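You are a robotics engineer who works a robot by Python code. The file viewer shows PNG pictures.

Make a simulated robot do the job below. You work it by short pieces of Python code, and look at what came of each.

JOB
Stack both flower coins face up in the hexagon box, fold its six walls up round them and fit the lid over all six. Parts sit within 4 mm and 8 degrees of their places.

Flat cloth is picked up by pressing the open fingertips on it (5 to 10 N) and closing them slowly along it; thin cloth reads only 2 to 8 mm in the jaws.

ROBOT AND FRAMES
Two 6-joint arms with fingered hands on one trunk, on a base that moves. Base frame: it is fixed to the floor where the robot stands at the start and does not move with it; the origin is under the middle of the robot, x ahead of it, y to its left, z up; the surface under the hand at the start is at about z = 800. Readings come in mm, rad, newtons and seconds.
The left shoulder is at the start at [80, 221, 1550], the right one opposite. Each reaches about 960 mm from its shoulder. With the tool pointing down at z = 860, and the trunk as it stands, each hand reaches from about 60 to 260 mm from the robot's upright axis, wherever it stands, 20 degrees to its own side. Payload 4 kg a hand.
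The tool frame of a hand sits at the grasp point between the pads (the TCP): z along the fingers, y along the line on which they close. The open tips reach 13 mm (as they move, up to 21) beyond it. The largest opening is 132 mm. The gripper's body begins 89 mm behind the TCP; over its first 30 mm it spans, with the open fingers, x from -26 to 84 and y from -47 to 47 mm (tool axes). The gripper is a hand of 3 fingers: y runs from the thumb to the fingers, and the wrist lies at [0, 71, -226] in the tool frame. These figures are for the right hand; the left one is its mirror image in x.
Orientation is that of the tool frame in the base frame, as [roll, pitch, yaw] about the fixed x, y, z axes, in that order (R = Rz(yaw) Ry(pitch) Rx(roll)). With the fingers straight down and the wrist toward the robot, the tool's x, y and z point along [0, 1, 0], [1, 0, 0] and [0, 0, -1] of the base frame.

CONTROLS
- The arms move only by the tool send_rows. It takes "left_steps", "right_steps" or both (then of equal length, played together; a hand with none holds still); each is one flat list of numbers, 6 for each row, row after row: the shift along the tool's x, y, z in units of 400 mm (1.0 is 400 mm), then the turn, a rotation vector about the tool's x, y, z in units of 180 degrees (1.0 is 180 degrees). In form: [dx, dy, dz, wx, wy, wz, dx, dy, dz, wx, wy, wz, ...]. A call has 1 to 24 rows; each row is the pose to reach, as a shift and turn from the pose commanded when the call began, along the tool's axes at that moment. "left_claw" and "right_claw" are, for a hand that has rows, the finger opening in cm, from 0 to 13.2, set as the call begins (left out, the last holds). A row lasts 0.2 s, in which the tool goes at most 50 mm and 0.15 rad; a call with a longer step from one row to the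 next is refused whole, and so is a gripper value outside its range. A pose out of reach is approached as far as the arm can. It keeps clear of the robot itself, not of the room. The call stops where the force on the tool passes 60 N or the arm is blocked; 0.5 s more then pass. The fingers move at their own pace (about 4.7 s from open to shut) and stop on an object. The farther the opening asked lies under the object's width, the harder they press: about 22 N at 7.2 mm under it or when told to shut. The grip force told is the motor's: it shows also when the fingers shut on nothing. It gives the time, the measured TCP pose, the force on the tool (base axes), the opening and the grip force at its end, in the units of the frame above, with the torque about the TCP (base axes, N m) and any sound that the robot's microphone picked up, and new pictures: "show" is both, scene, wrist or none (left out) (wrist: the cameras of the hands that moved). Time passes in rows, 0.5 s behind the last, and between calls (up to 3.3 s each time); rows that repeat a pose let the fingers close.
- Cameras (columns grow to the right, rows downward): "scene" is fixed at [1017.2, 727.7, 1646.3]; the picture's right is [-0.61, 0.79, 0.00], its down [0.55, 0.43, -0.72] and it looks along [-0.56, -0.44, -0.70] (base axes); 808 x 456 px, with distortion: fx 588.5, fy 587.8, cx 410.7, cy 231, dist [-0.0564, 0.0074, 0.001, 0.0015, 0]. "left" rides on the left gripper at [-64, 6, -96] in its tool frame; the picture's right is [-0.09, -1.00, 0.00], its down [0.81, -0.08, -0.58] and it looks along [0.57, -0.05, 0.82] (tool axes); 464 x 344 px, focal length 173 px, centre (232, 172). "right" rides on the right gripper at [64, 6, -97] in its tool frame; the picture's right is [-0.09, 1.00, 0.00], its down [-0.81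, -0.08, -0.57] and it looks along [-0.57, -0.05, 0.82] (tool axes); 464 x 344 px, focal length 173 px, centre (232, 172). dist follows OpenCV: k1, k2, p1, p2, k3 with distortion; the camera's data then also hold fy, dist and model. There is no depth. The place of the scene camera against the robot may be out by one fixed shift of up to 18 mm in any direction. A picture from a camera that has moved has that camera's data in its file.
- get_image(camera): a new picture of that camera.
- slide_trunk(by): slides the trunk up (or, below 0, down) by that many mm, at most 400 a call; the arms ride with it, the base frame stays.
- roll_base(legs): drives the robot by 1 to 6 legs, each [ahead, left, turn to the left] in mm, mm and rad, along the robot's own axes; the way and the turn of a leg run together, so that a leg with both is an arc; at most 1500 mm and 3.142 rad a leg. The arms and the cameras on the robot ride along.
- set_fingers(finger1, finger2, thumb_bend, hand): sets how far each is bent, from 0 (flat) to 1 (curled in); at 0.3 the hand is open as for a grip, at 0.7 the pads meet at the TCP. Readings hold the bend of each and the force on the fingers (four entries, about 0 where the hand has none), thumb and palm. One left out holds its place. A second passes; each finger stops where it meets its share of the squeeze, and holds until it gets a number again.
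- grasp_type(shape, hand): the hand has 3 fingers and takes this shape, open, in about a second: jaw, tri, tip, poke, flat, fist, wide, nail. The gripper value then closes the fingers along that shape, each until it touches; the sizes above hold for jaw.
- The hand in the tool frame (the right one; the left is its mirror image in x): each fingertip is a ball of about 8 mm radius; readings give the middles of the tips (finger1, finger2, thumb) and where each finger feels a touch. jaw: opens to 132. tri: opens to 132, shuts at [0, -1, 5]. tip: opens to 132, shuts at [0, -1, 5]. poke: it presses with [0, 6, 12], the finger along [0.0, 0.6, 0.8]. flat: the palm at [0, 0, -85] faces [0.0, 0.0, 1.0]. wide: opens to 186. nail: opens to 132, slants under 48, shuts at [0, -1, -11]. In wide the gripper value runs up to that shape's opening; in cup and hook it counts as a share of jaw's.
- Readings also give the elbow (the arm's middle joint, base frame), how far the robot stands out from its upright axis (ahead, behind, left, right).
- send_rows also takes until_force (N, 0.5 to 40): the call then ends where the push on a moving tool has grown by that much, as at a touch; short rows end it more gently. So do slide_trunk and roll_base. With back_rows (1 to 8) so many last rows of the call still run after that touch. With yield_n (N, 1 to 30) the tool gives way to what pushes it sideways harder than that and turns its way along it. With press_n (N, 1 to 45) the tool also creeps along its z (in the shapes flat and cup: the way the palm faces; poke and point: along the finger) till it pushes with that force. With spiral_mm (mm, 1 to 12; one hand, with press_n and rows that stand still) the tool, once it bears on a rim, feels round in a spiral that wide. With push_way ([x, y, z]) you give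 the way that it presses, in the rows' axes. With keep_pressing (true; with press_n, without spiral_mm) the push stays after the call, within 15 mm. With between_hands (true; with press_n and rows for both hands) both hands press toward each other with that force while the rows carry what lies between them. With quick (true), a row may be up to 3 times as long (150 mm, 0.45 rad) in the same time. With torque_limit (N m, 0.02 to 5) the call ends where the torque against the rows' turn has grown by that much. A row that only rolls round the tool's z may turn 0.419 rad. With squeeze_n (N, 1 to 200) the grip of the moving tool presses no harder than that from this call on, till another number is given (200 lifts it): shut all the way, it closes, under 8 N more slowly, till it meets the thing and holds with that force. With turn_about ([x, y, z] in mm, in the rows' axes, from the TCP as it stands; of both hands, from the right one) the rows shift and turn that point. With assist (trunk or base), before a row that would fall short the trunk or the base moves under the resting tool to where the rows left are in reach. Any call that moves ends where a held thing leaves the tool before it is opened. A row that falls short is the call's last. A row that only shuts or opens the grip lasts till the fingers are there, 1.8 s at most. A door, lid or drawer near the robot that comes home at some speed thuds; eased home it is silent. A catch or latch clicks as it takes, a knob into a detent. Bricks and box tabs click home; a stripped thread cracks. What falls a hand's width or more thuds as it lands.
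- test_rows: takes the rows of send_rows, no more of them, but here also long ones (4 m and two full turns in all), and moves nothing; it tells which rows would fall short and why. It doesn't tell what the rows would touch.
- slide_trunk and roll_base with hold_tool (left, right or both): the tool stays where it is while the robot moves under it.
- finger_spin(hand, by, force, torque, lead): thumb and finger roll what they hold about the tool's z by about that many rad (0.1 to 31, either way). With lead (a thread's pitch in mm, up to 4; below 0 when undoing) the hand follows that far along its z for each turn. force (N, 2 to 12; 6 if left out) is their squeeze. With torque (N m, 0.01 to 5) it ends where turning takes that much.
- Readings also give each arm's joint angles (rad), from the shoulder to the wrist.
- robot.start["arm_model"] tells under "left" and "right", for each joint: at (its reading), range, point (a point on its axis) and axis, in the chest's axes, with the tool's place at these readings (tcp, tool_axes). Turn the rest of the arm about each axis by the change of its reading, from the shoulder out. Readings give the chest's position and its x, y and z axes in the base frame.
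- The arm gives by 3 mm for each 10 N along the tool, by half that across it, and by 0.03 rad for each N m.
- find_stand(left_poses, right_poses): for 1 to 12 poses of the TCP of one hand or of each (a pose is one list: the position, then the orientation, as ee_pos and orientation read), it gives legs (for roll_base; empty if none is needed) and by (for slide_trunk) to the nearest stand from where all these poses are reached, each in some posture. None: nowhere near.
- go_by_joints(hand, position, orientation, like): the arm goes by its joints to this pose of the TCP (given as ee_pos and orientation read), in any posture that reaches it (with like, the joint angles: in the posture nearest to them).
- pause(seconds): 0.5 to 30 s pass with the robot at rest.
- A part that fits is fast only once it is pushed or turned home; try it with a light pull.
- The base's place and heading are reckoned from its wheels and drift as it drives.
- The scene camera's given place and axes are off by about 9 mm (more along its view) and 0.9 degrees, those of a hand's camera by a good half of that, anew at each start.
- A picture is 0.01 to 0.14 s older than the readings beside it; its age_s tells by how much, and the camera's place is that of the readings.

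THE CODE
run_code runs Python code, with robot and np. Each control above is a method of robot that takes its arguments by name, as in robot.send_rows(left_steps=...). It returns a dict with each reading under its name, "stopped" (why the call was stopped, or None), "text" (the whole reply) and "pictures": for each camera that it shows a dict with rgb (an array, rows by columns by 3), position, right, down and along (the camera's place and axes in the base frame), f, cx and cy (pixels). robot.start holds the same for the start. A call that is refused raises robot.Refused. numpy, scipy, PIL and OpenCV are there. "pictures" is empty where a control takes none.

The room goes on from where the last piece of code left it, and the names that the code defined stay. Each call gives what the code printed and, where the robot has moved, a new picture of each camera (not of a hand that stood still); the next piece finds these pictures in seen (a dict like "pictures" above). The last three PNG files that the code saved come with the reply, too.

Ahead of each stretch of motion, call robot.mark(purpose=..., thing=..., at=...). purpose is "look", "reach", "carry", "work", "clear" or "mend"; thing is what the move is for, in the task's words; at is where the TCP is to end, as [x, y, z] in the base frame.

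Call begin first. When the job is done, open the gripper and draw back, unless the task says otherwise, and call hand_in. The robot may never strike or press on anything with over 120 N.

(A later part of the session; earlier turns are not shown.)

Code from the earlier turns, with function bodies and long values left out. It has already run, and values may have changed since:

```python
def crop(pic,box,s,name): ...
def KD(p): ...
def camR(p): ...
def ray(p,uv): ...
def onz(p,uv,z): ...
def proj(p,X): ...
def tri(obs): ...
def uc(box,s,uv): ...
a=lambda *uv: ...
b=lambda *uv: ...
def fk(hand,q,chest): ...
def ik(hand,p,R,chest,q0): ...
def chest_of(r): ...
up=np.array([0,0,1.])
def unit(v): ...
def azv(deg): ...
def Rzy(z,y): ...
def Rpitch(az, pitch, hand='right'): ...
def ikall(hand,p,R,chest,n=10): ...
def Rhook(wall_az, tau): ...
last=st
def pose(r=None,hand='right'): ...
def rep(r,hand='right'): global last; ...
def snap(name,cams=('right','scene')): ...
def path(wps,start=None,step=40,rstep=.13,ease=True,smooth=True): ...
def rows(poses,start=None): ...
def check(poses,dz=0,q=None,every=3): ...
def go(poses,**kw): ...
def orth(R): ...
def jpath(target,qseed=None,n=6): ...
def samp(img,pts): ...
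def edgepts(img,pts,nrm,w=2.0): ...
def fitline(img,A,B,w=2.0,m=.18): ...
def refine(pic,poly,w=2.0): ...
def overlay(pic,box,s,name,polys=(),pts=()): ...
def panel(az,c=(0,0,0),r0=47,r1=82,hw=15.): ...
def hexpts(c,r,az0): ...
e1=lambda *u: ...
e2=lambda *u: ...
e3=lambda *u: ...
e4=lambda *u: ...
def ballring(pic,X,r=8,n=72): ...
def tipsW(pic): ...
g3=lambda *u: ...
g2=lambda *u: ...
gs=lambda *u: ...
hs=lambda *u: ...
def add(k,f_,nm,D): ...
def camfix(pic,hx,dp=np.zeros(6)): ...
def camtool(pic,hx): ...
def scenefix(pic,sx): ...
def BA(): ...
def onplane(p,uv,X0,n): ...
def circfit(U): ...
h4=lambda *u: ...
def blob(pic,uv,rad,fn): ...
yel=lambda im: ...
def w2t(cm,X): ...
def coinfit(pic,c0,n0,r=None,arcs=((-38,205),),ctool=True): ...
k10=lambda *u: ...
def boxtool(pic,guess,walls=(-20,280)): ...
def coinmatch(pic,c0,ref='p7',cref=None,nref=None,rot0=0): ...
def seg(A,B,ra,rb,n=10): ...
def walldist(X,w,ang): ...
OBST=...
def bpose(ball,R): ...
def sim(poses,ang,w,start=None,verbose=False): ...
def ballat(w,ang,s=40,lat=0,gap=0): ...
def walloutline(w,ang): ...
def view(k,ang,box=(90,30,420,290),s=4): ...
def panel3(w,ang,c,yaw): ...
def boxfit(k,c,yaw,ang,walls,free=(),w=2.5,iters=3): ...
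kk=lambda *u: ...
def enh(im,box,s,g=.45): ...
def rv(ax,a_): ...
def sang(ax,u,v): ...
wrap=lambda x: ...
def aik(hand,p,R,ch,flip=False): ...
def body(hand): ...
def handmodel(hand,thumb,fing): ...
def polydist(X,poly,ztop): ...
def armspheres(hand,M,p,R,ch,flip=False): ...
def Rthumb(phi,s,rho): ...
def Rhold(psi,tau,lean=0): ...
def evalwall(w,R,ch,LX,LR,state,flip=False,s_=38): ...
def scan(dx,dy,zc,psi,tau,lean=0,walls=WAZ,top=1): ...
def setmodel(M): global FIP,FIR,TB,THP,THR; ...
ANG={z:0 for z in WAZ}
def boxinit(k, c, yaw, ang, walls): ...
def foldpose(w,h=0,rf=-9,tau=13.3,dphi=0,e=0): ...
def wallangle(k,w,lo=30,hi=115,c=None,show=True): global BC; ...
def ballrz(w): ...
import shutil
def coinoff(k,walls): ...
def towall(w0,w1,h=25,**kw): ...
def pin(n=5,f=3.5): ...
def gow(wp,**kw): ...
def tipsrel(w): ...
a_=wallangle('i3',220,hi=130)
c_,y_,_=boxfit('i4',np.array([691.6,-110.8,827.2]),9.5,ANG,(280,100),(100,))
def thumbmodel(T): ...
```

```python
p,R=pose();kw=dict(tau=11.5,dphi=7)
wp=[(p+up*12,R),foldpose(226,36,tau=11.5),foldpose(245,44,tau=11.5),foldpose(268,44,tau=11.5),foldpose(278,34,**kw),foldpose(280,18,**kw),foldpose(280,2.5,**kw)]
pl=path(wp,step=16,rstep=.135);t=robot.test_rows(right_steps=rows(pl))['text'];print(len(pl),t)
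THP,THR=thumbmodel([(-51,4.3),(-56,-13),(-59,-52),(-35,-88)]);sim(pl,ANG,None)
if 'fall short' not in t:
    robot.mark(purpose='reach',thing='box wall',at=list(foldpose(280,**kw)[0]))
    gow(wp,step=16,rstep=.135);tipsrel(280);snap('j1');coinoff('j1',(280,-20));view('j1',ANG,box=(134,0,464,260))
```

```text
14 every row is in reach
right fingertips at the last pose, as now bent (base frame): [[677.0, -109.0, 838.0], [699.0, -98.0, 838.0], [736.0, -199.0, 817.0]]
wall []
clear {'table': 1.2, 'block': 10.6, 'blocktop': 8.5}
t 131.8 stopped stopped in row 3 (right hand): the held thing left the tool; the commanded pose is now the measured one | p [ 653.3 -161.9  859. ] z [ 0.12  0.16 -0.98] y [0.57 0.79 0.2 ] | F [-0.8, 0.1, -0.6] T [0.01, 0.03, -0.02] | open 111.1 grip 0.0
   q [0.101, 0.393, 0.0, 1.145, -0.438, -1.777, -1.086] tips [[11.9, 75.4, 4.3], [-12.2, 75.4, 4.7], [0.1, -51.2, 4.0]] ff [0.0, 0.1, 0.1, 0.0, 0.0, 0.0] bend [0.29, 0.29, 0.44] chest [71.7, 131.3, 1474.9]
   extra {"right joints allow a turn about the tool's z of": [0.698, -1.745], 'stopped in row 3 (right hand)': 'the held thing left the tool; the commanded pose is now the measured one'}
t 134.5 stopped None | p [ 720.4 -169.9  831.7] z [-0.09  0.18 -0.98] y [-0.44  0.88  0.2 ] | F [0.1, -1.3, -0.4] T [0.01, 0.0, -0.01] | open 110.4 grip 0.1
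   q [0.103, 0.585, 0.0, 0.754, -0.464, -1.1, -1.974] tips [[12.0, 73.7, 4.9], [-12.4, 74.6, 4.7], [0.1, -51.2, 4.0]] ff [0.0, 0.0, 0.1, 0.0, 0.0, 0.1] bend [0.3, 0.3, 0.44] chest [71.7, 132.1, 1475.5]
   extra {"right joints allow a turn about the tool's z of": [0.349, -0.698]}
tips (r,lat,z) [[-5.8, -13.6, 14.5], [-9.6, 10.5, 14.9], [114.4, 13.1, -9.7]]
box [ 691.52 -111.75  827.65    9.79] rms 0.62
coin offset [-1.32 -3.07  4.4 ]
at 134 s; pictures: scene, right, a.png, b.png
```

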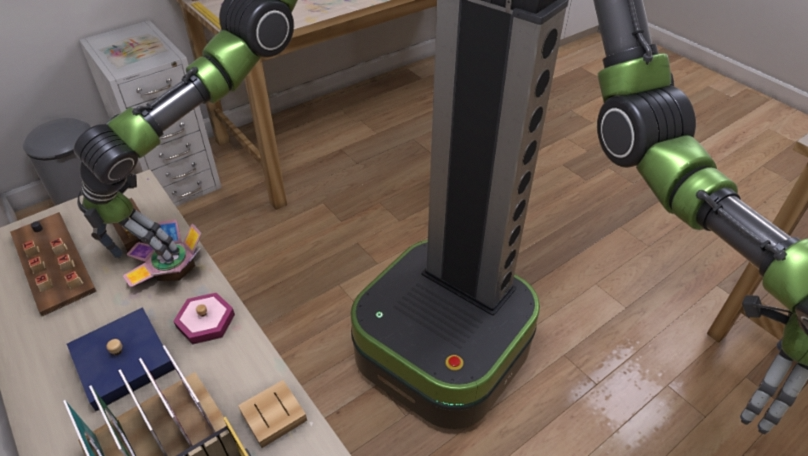

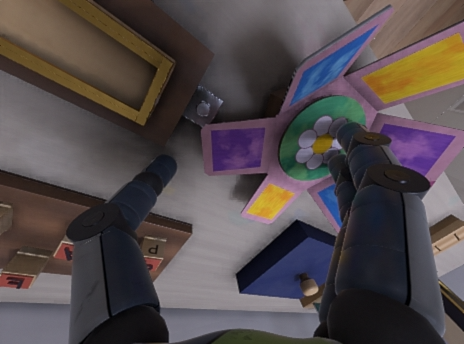

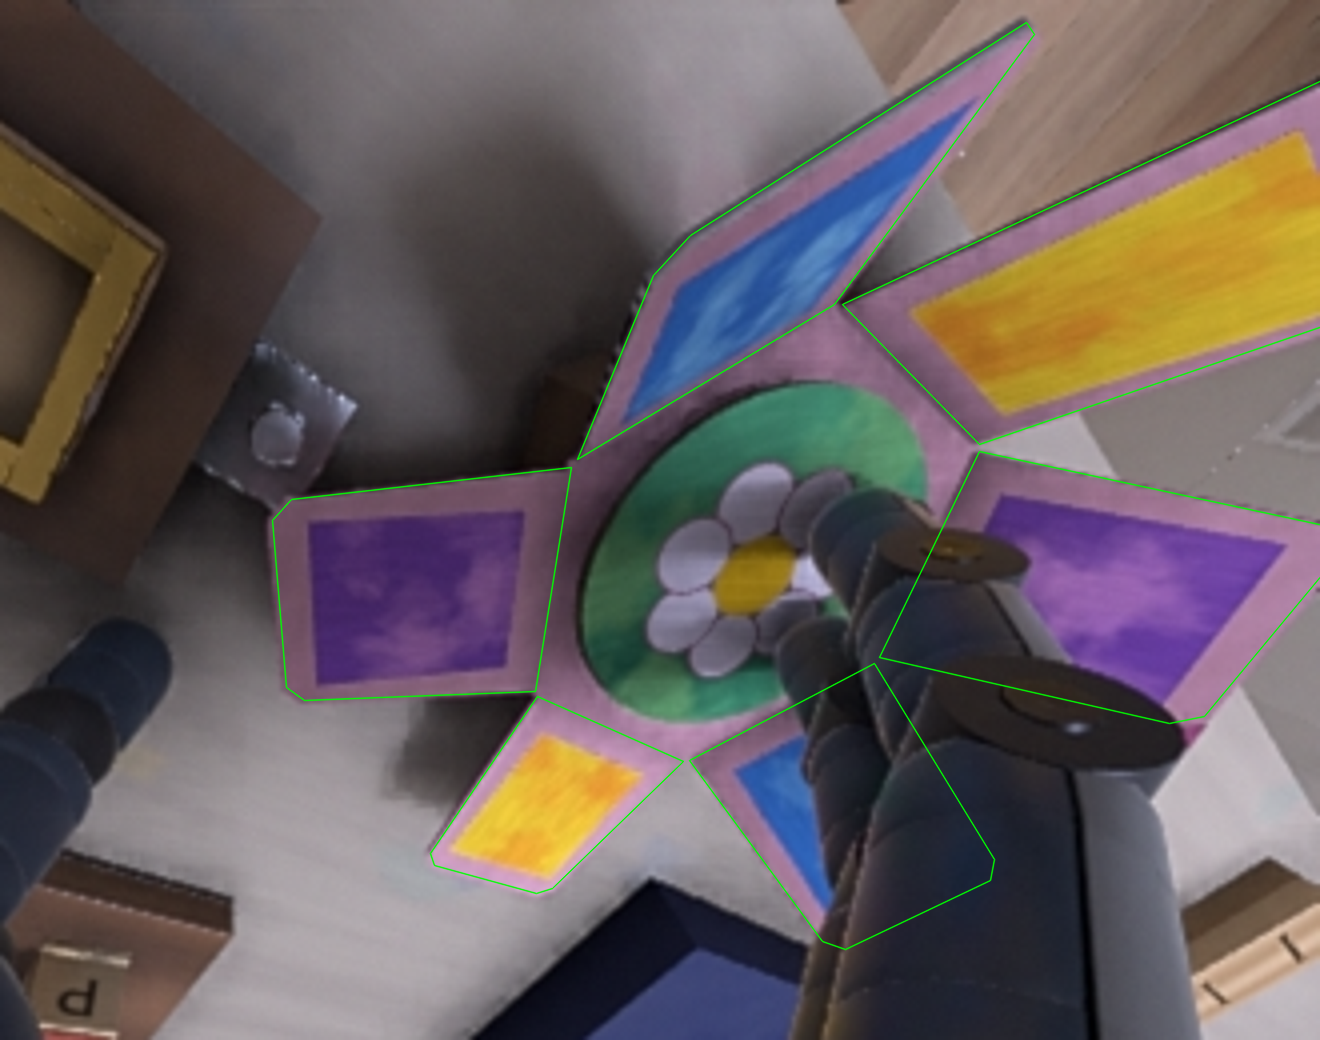

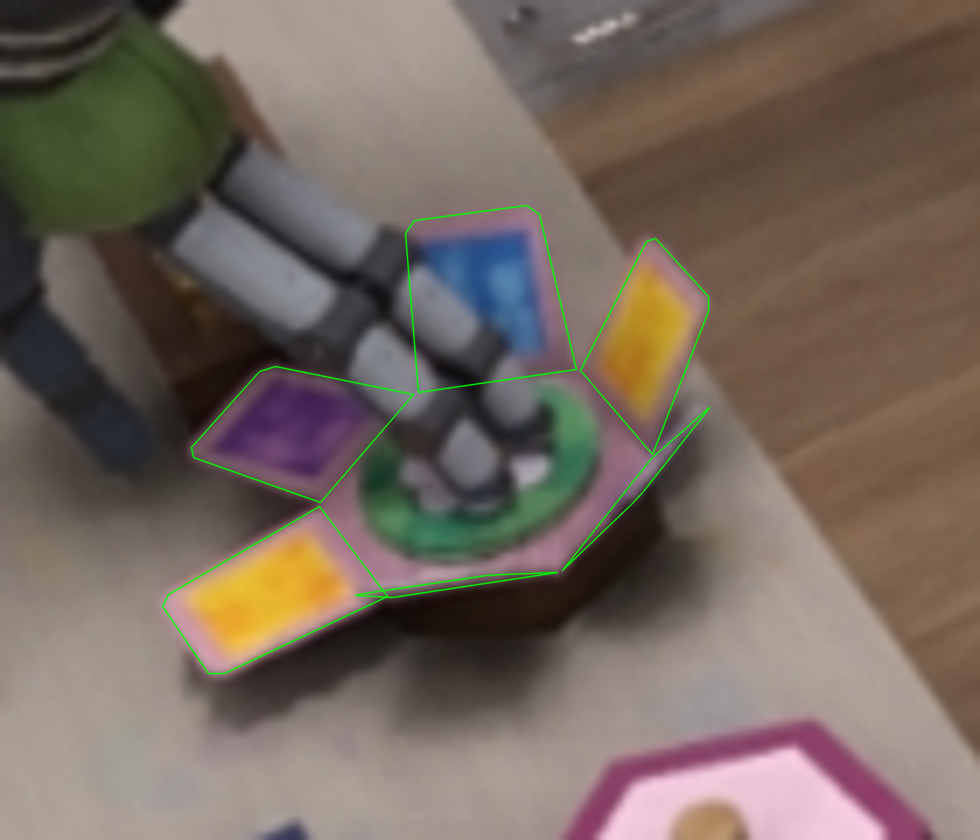

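```python
BC=np.array([691.7,-111.2,827.3]);BYAW=9.7
robot.mark(purpose='work',thing='box wall',at=list(foldpose(280,**kw)[0]))
def curl(w,k):
    for i in range(3):
        rep(robot.set_fingers(thumb_bend=1.0,hand='right'));ballrz(w)
        if last['right_fingertips'][2][1]>23: break
    snap(k);a_=wallangle(k,w,70,130);view(k,{w:a_},box=(134,0,464,260));shutil.copy('a.png','c.png')
pin(4,5);curl(280,'j2')
rep(robot.set_fingers(thumb_bend=0.48,hand='right'));snap('j3');ANG[280]=wallangle('j3',280,lo=10);view('j3',ANG,box=(134,0,464,260))
```

```text
t 136.1 stopped None | p [ 721.  -170.2  827.6] z [-0.09  0.19 -0.98] y [-0.44  0.88  0.21] | F [-0.8, -0.4, 5.0] T [0.35, 0.17, -0.05] | open 110.1 grip 2.7
   q [0.106, 0.604, 0.0, 0.707, -0.457, -1.077, -1.969] tips [[11.9, 73.3, 6.2], [-12.4, 74.6, 4.7], [0.1, -51.2, 4.0]] ff [3.8, 1.9, 0.0, 0.0, 0.0, 0.1] bend [0.3, 0.3, 0.44] chest [70.9, 132.3, 1474.4]
   extra {'left_mean force': [-0.08, 0.14, -0.05], 'right_mean force': [0.11, -0.24, 3.03], 'right_touch': [[12.4, 71.5, 12.6], [-10.6, 71.9, 12.1], None], "right joints allow a turn about the tool's z of": [0.349, -0.698]}
t 137.5 stopped None | p [ 720.8 -169.7  828. ] z [-0.09  0.2  -0.98] y [-0.44  0.87  0.21] | F [-0.1, 0.6, 6.0] T [0.47, 0.26, 0.03] | open 48.9 grip 3.8
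   q [0.106, 0.602, 0.0, 0.71, -0.454, -1.077, -1.97] tips [[12.2, 72.6, 7.0], [-12.1, 73.0, 6.4], [0.5, 17.7, -24.3]] ff [4.5, 2.5, 0.0, 0.1, 0.3, 0.1] bend [0.3, 0.31, 1.0] chest [70.7, 132.3, 1474.4]
   extra {'left_mean force': [-0.07, -0.06, 0.08], 'right_mean force': [-0.19, -0.26, 4.42], 'right_touch': [[12.6, 72.1, 11.8], [-11.0, 71.4, 11.6], [-1.2, 26.7, -23.2]]}
ball r,z 53.0 29.0 -> angle 80.0
t 138.7 stopped None | p [ 720.8 -169.9  827.7] z [-0.09  0.19 -0.98] y [-0.44  0.87  0.21] | F [-0.5, 0.1, 6.6] T [0.4, 0.2, 0.02] | open 41.0 grip 3.0
   q [0.106, 0.602, 0.0, 0.71, -0.456, -1.077, -1.969] tips [[11.9, 72.9, 6.0], [-11.9, 73.9, 5.8], [0.1, 27.3, -23.9]] ff [2.1, 3.9, 0.0, 0.0, 0.3, 0.0] bend [0.3, 0.3, 0.96] chest [70.8, 132.3, 1474.4]
   extra {'left_mean force': [-0.1, -0.16, 0.1], 'right_mean force': [-0.35, -0.32, 4.75], 'right_touch': [[12.3, 71.3, 12.4], [-11.0, 72.1, 11.4], None]}
ball r,z 43.7 30.4 -> angle 97.7
wall 280 angle 99.0 score 2.11 0.97
t 140.1 stopped None | p [ 720.7 -169.9  827.8] z [-0.09  0.19 -0.98] y [-0.44  0.87  0.21] | F [-0.5, 0.5, 7.2] T [0.44, 0.26, 0.0] | open 91.7 grip 3.5
   q [0.106, 0.604, 0.0, 0.709, -0.457, -1.079, -1.969] tips [[11.5, 73.7, 5.4], [-11.9, 73.9, 5.8], [0.1, -32.5, 5.4]] ff [4.2, 2.8, 0.0, 0.0, 0.0, 0.1] bend [0.3, 0.29, 0.58] chest [70.8, 132.2, 1474.4]
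   extra {'left_mean force': [0.08, -0.02, -0.17], 'right_mean force': [0.25, -0.27, 4.45], 'right_touch': [[11.3, 71.5, 11.6], [-10.9, 72.7, 12.9], None]}
wall 280 angle 50.0 score 2.27 0.92
at 140 s; pictures: scene, right, c.png, a.png, b.png
```

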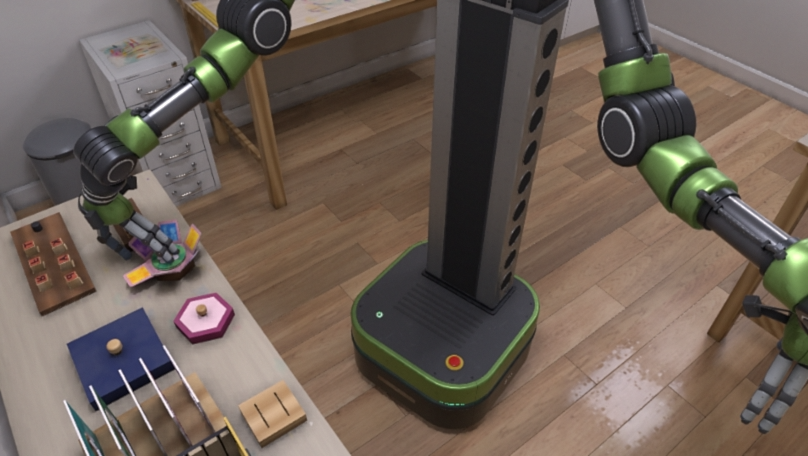

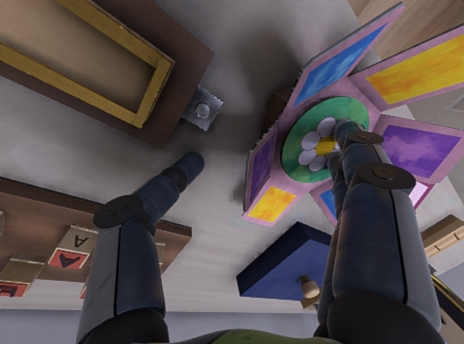

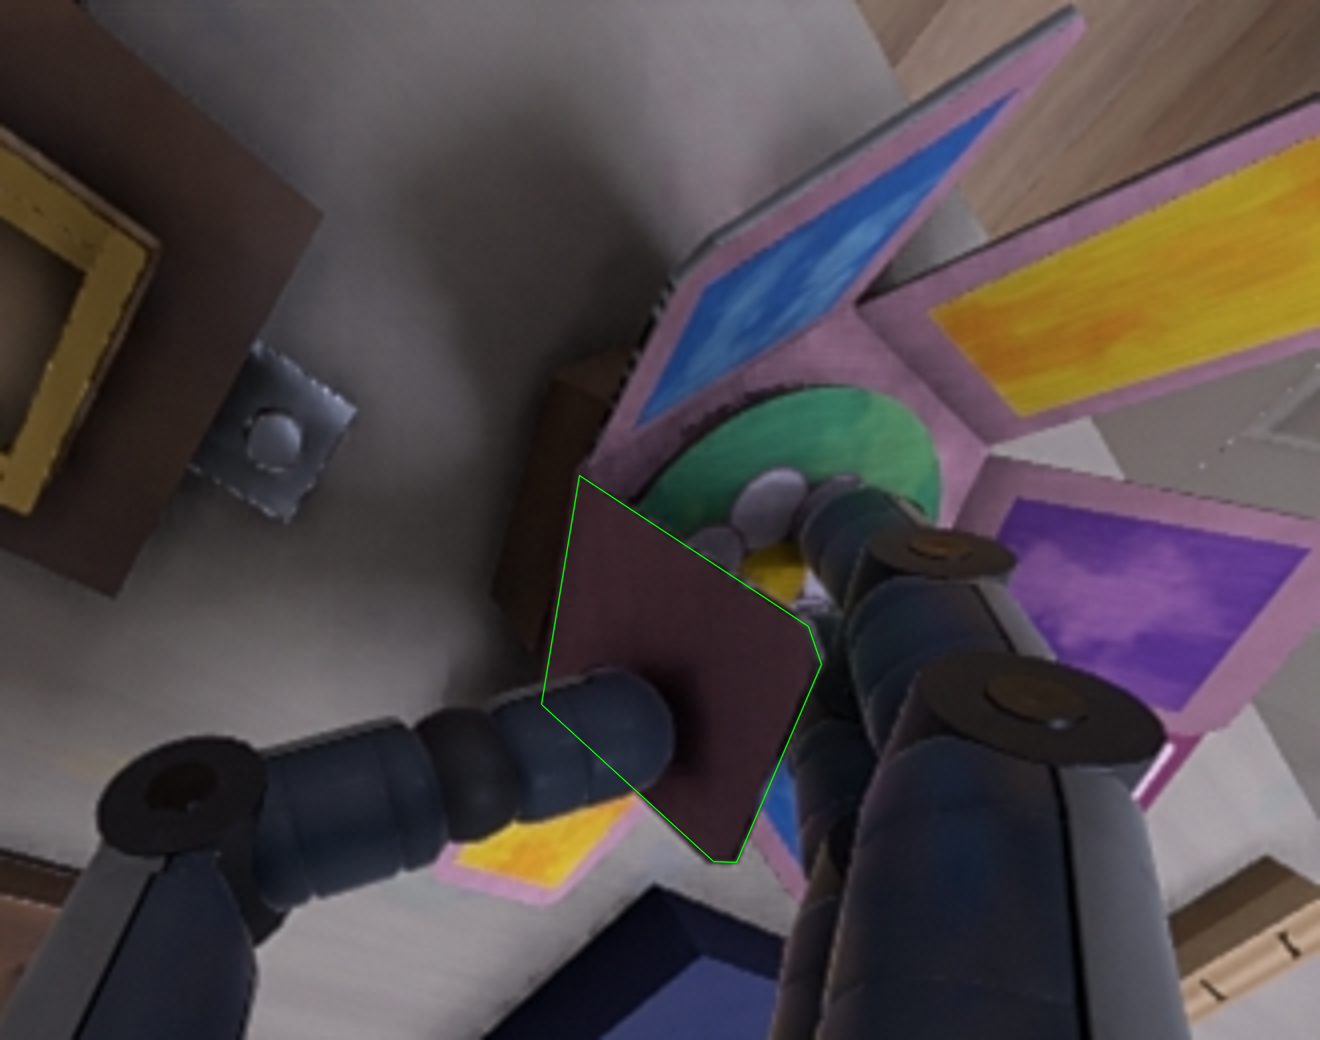

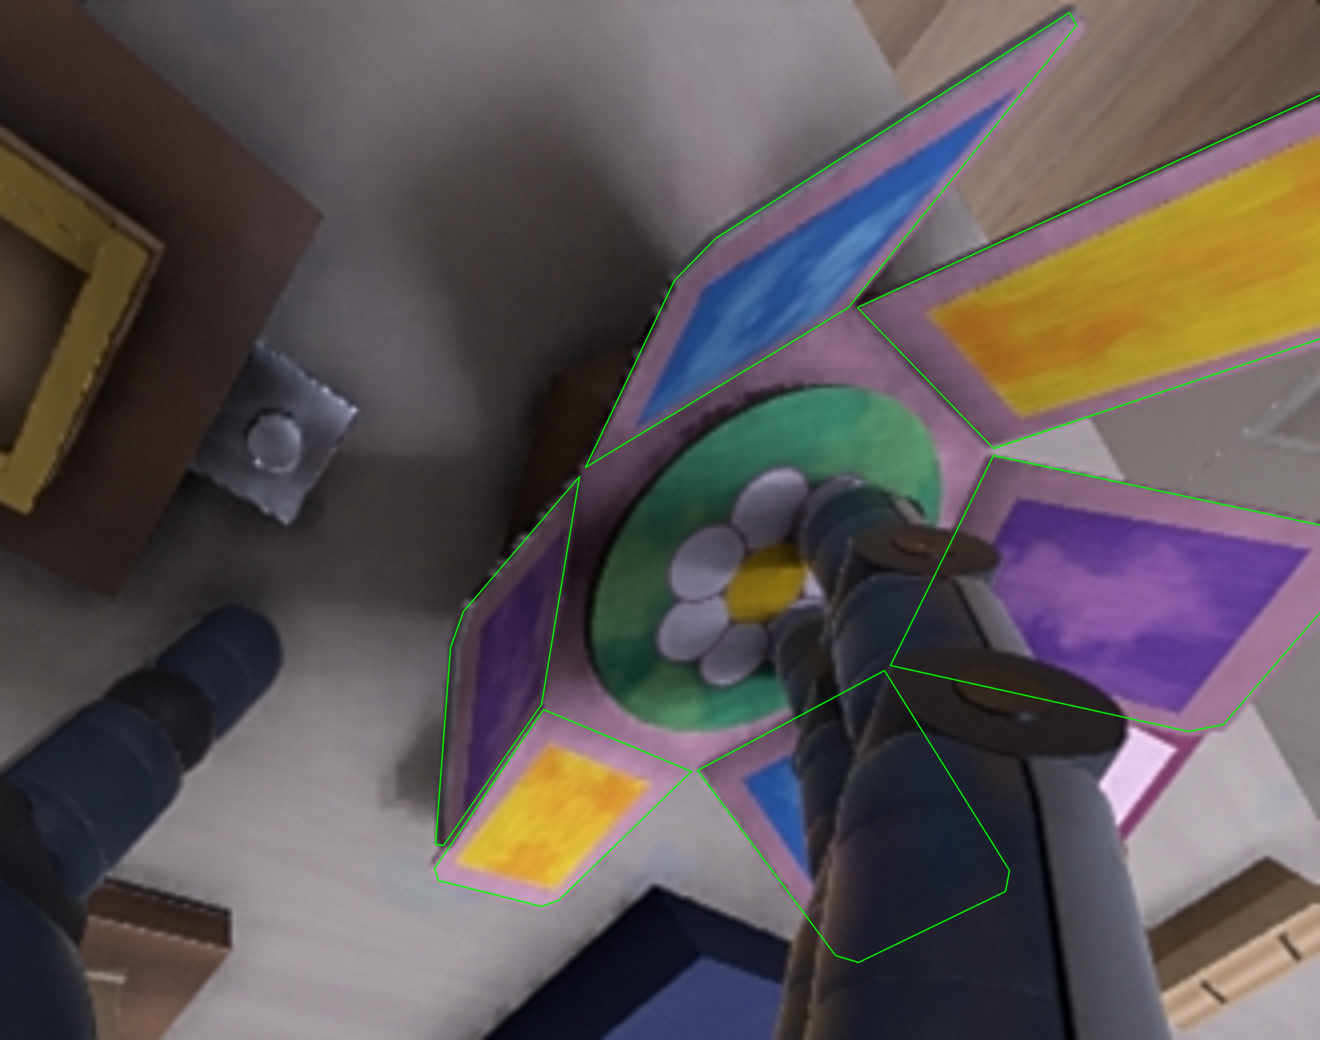

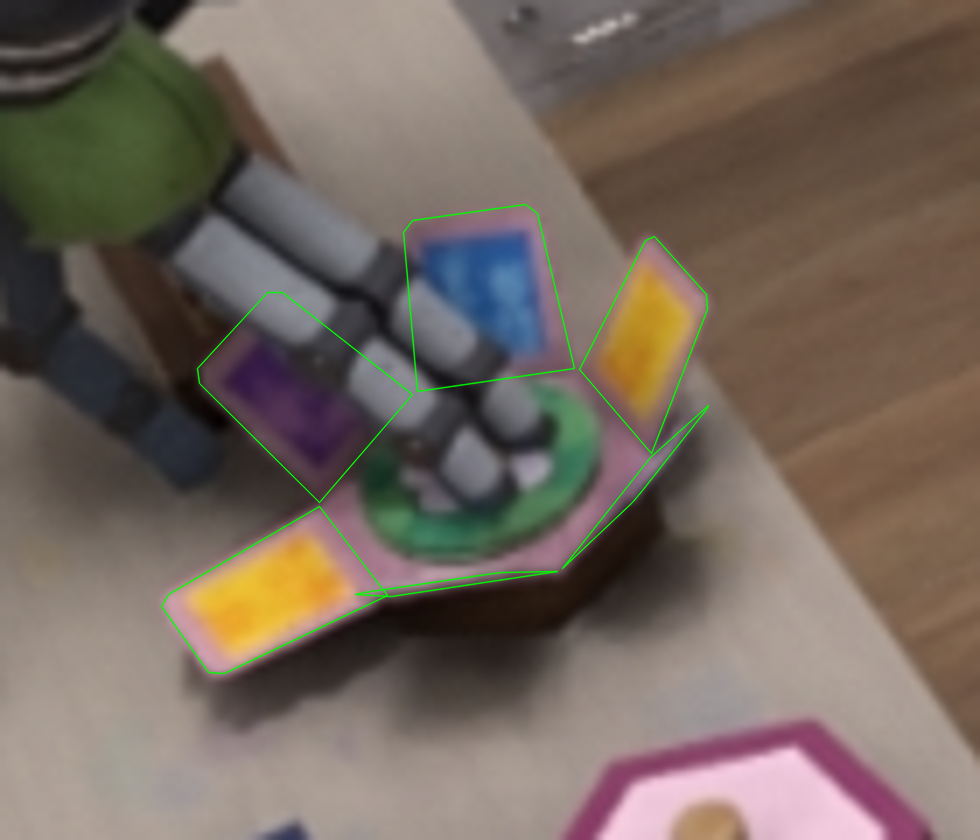

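```python
p,R=pose();kw=dict(tau=11.7,dphi=-8)
wp=[(p+up*8,R),foldpose(296,10,tau=11.7),foldpose(315,10,tau=11.7),foldpose(336,7,**kw),foldpose(340,2.5,**kw)]
pl=path(wp,step=7,rstep=.11);t=robot.test_rows(right_steps=rows(pl))['text'];print(len(pl),t)
THP,THR=thumbmodel([(-45,4.3),(-51,-13),(-58,-52),(-35,-88)]);sim(pl,ANG,None)
if 'fall short' not in t:
    robot.mark(purpose='reach',thing='box wall',at=list(foldpose(340,**kw)[0]))
    gow(wp,step=7,rstep=.11);tipsrel(-20);snap('k1');coinoff('k1',(-20,));view('k1',ANG,box=(134,0,464,260))
```

```text
10 every row is in reach
right fingertips at the last pose, as now bent (base frame): [[679.0, -120.0, 837.0], [687.0, -97.0, 837.0], [783.0, -141.0, 816.0]]
wall []
clear {'table': 4.9, 'block': 9.2, 'board': 11.1, -20: 11.0}
t 141.1 stopped stopped in row 3 (right hand): the held thing left the tool; the commanded pose is now the measured one | p [ 722.6 -167.6  834.6] z [-0.1   0.17 -0.98] y [-0.49  0.85  0.2 ] | F [-0.7, -0.8, -0.1] T [0.0, 0.01, 0.01] | open 104.9 grip 0.0
   q [0.096, 0.588, 0.0, 0.756, -0.459, -1.084, -2.032] tips [[11.8, 74.0, 4.6], [-11.8, 74.1, 5.1], [0.3, -45.4, 4.3]] ff [0.0, 0.1, 0.1, 0.0, 0.1, 0.1] bend [0.3, 0.3, 0.48] chest [71.2, 132.5, 1475.5]
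   extra {"right joints allow a turn about the tool's z of": [0.349, -0.698], 'stopped in row 3 (right hand)': 'the held thing left the tool; the commanded pose is now the measured one'}
t 143.4 stopped None | p [ 754.8 -130.5  830.9] z [-0.2   0.06 -0.98] y [-0.93  0.31  0.21] | F [-0.8, -0.7, 1.0] T [0.01, 0.0, 0.0] | open 104.8 grip 0.1
   q [0.054, 0.712, 0.0, 0.524, -0.18, -0.766, -2.779] tips [[11.8, 74.0, 4.6], [-11.8, 74.1, 5.1], [0.3, -45.4, 4.3]] ff [0.1, 0.1, 0.1, 0.0, 0.1, 0.0] bend [0.3, 0.3, 0.48] chest [72.3, 132.4, 1474.5]
   extra {"right joints allow a turn about the tool's z of": [0.175, 0.0]}
tips (r,lat,z) [[-8.8, -9.1, 14.4], [-5.6, 14.3, 13.8], [108.6, -14.1, -10.0]]
box [ 692.03 -110.79  827.63    9.61] rms 0.3
coin offset [-1.79 -1.18  4.4 ]
at 143 s; pictures: scene, right, a.png, b.png
```

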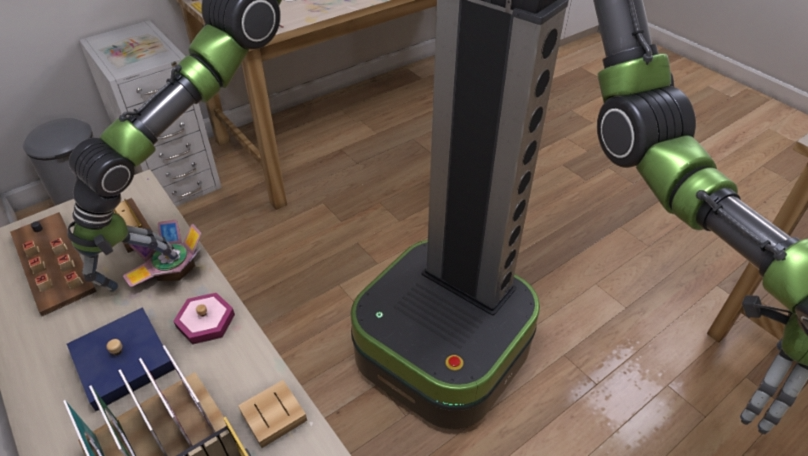

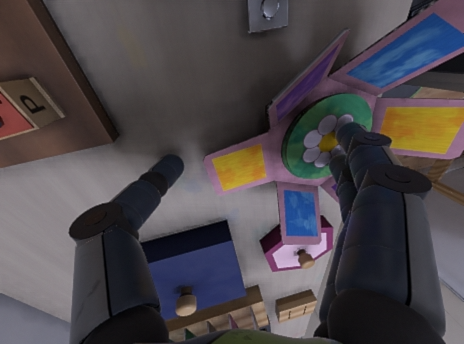

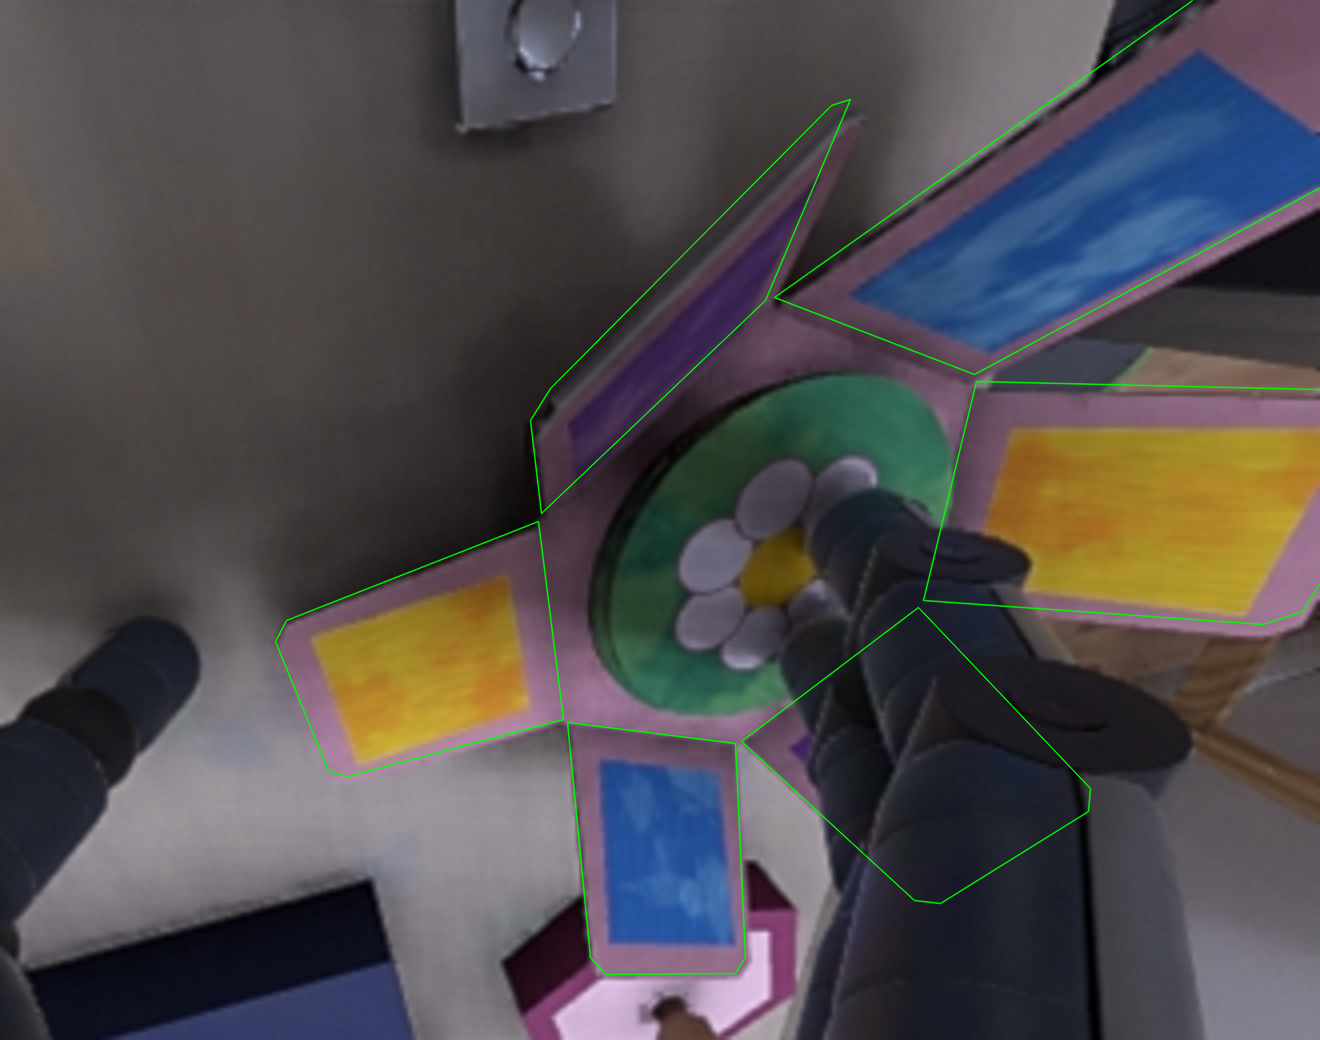

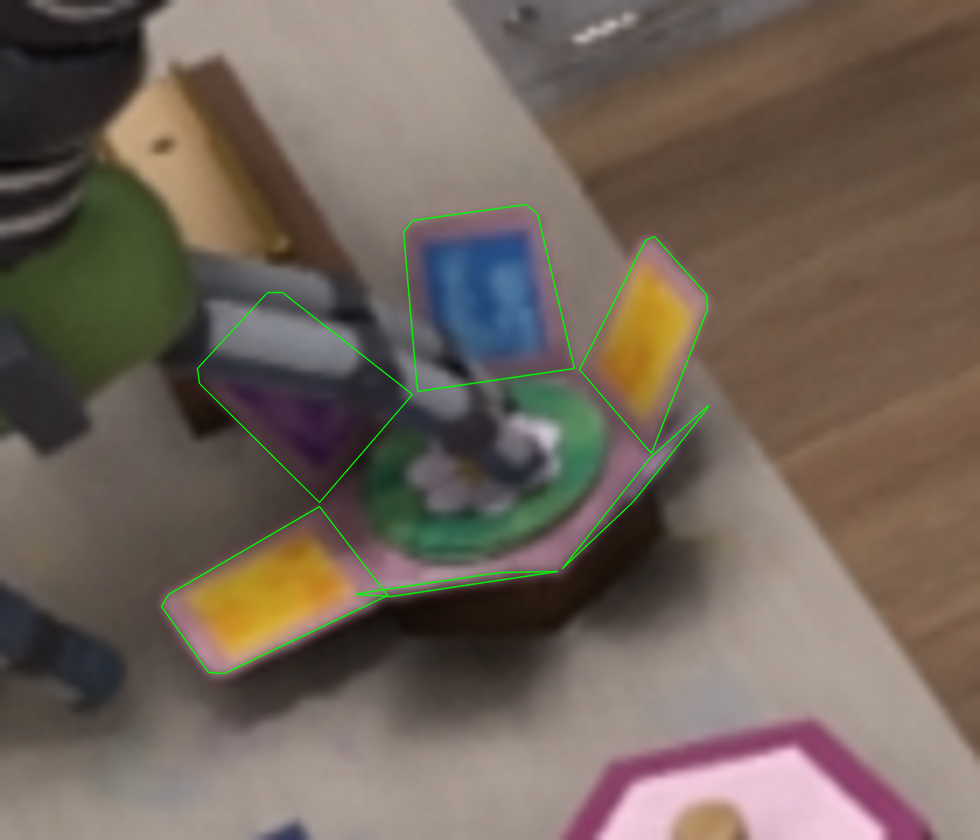

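```python
import inspect
snap('m0')
print(pose(), BC, BYAW, ANG)
print(last['text'])
```

```text
(array([ 754.8, -130.5,  830.9]), array([[-0.31, -0.93, -0.2 ],
       [-0.95,  0.31,  0.06],
       [ 0.  ,  0.21, -0.98]])) [ 691.7 -111.2  827.3] 9.7 {-20: 0, 40: 48, 100: np.float64(48.0), 160: np.float64(50.5), 220: 49, 280: np.float64(50.0)}
time: 143.4
left_ee_pos: [374.0, 850.2, 943.0]
left_orientation: [-3.139, 0.001, 1.57]
left_ft_force: [-0.2, 0.0, -0.5]
left_torque: [0.03, -0.01, 0.0]
left_opening: 132.1
left_gripper_force: 0.0
left_shape: jaw
left_bend: [0.3, 0.3, 0.3]
left_finger forces: [0.1, 0.0, 0.0, 0.1, 0.0, 0.1]
left_fingertips: [[-11.9, 74.2, 4.9], [11.7, 73.9, 5.3], [-0.7, -74.8, 3.7]]
left_joint angles: [1.04, 0.569, 0.0, 1.082, -0.644, -1.967, -1.199]
left_elbow: [268.9, 553.3, 1181.3]
right_ee_pos: [754.8, -130.5, 830.9]
right_orientation: [2.934, -0.003, -1.891]
right_ft_force: [-0.8, -0.7, 1.0]
right_torque: [0.01, 0.0, 0.0]
right_opening: 104.8
right_gripper_force: 0.1
right_shape: fingers
right_bend: [0.3, 0.3, 0.48]
right_finger forces: [0.1, 0.1, 0.1, 0.0, 0.1, 0.0]
right_fingertips: [[11.8, 74.0, 4.6], [-11.8, 74.1, 5.1], [0.3, -45.4, 4.3]]
right_joint angles: [0.054, 0.712, 0.0, 0.524, -0.18, -0.766, -2.779]
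right_elbow: [419.4, -107.0, 1217.7]
right joints allow a turn about the tool's z of: [0.175, 0.0]
trunk travel left (down, up): [-728.0, 112.0]
robot x, y, heading: [68.5, 131.5, -0.002]
stands out: [771.0, 290.0, 773.0, 352.0]
chest position: [72.3, 132.4, 1474.5]
chest axes: [[1.0, -0.0028, -0.0029], [0.0028, 1.0, -0.0012], [0.0029, 0.0012, 1.0]]
at 143 s; pictures: none, as the robot has not moved
```

```python
robot.mark(purpose='work',thing='sixth wall of the hexagon box',at=[float(v) for v in pose()[0]-[0,0,2.5]])
pin(4,5); curl(-20,'k2')
```

```text
t 144.8 stopped None | p [ 757.  -131.2  827.3] z [-0.2   0.07 -0.98] y [-0.93  0.31  0.21] | F [0.7, 0.2, 5.2] T [0.1, 0.4, 0.05] | open 105.7 grip 2.4
   q [0.056, 0.756, 0.0, 0.428, -0.185, -0.721, -2.768] tips [[12.0, 74.4, 5.8], [-11.9, 74.8, 5.3], [0.3, -45.4, 4.3]] ff [3.2, 2.1, 0.0, 0.0, 0.0, 0.0] bend [0.29, 0.29, 0.48] chest [71.9, 133.0, 1475.8]
   extra {'left_mean force': [0.32, -0.05, 0.18], 'right_mean force': [0.64, -0.66, 2.3], 'right_touch': [[11.9, 72.5, 12.2], [-11.6, 72.4, 11.8], None], "right joints allow a turn about the tool's z of": [0.175, 0.0]}
t 146.0 stopped None | p [ 755.  -130.4  826.8] z [-0.2   0.07 -0.98] y [-0.93  0.31  0.21] | F [-0.5, -0.6, 5.7] T [0.18, 0.39, 0.04] | open 51.3 grip 3.1
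   q [0.056, 0.756, 0.0, 0.426, -0.185, -0.721, -2.768] tips [[11.9, 72.0, 5.6], [-12.4, 74.2, 5.9], [-0.1, 12.2, -17.0]] ff [2.1, 4.1, 0.1, 0.0, 0.8, 0.0] bend [0.3, 0.3, 1.0] chest [71.5, 133.1, 1475.8]
   extra {'left_mean force': [-0.03, 0.1, 0.05], 'right_mean force': [0.34, -0.26, 4.25], 'right_touch': [[11.8, 72.0, 10.5], [-12.0, 71.5, 11.9], [1.4, 20.2, -18.5]]}
ball r,z 57.6 19.5 -> angle 65.4
t 146.9 stopped None | p [ 754.7 -130.4  827.2] z [-0.21  0.06 -0.98] y [-0.93  0.31  0.22] | F [-0.4, 0.0, 5.9] T [0.14, 0.41, 0.0] | open 48.8 grip 3.6
   q [0.058, 0.759, 0.0, 0.421, -0.183, -0.723, -2.77] tips [[12.3, 72.9, 6.0], [-12.0, 72.9, 6.1], [-0.4, 16.8, -23.5]] ff [3.0, 3.3, 0.0, 0.0, 0.5, 0.0] bend [0.31, 0.31, 1.0] chest [71.5, 133.2, 1475.7]
   extra {'left_mean force': [-0.16, 0.18, 0.24], 'right_mean force': [-0.71, 0.24, 6.12], 'right_touch': [[12.3, 70.6, 10.8], [-12.2, 72.1, 12.3], [1.0, 24.8, -23.3]]}
ball r,z 54.3 27.3 -> angle 76.8
t 148.3 stopped None | p [ 755.7 -130.5  826. ] z [-0.2   0.06 -0.98] y [-0.93  0.31  0.21] | F [0.4, 0.0, 4.2] T [0.09, 0.31, 0.01] | open 40.3 grip 2.2
   q [0.056, 0.752, 0.0, 0.429, -0.187, -0.721, -2.766] tips [[11.9, 74.8, 4.8], [-12.1, 74.5, 3.7], [0.2, 35.1, -31.0]] ff [2.4, 1.5, 0.0, 0.0, 0.3, 0.1] bend [0.29, 0.29, 0.97] chest [71.8, 133.1, 1475.8]
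   extra {'left_mean force': [-0.04, -0.11, -0.02], 'right_mean force': [0.32, -0.1, 4.34], 'right_touch': [[11.4, 74.8, 10.9], [-11.5, 74.3, 11.3], [5.3, 42.2, -23.6]]}
ball r,z 39.0 37.3 -> angle 103.5
wall -20 angle 107.5 score 1.91 1.07
at 148 s; pictures: scene, right, a.png, b.png, c.png
```

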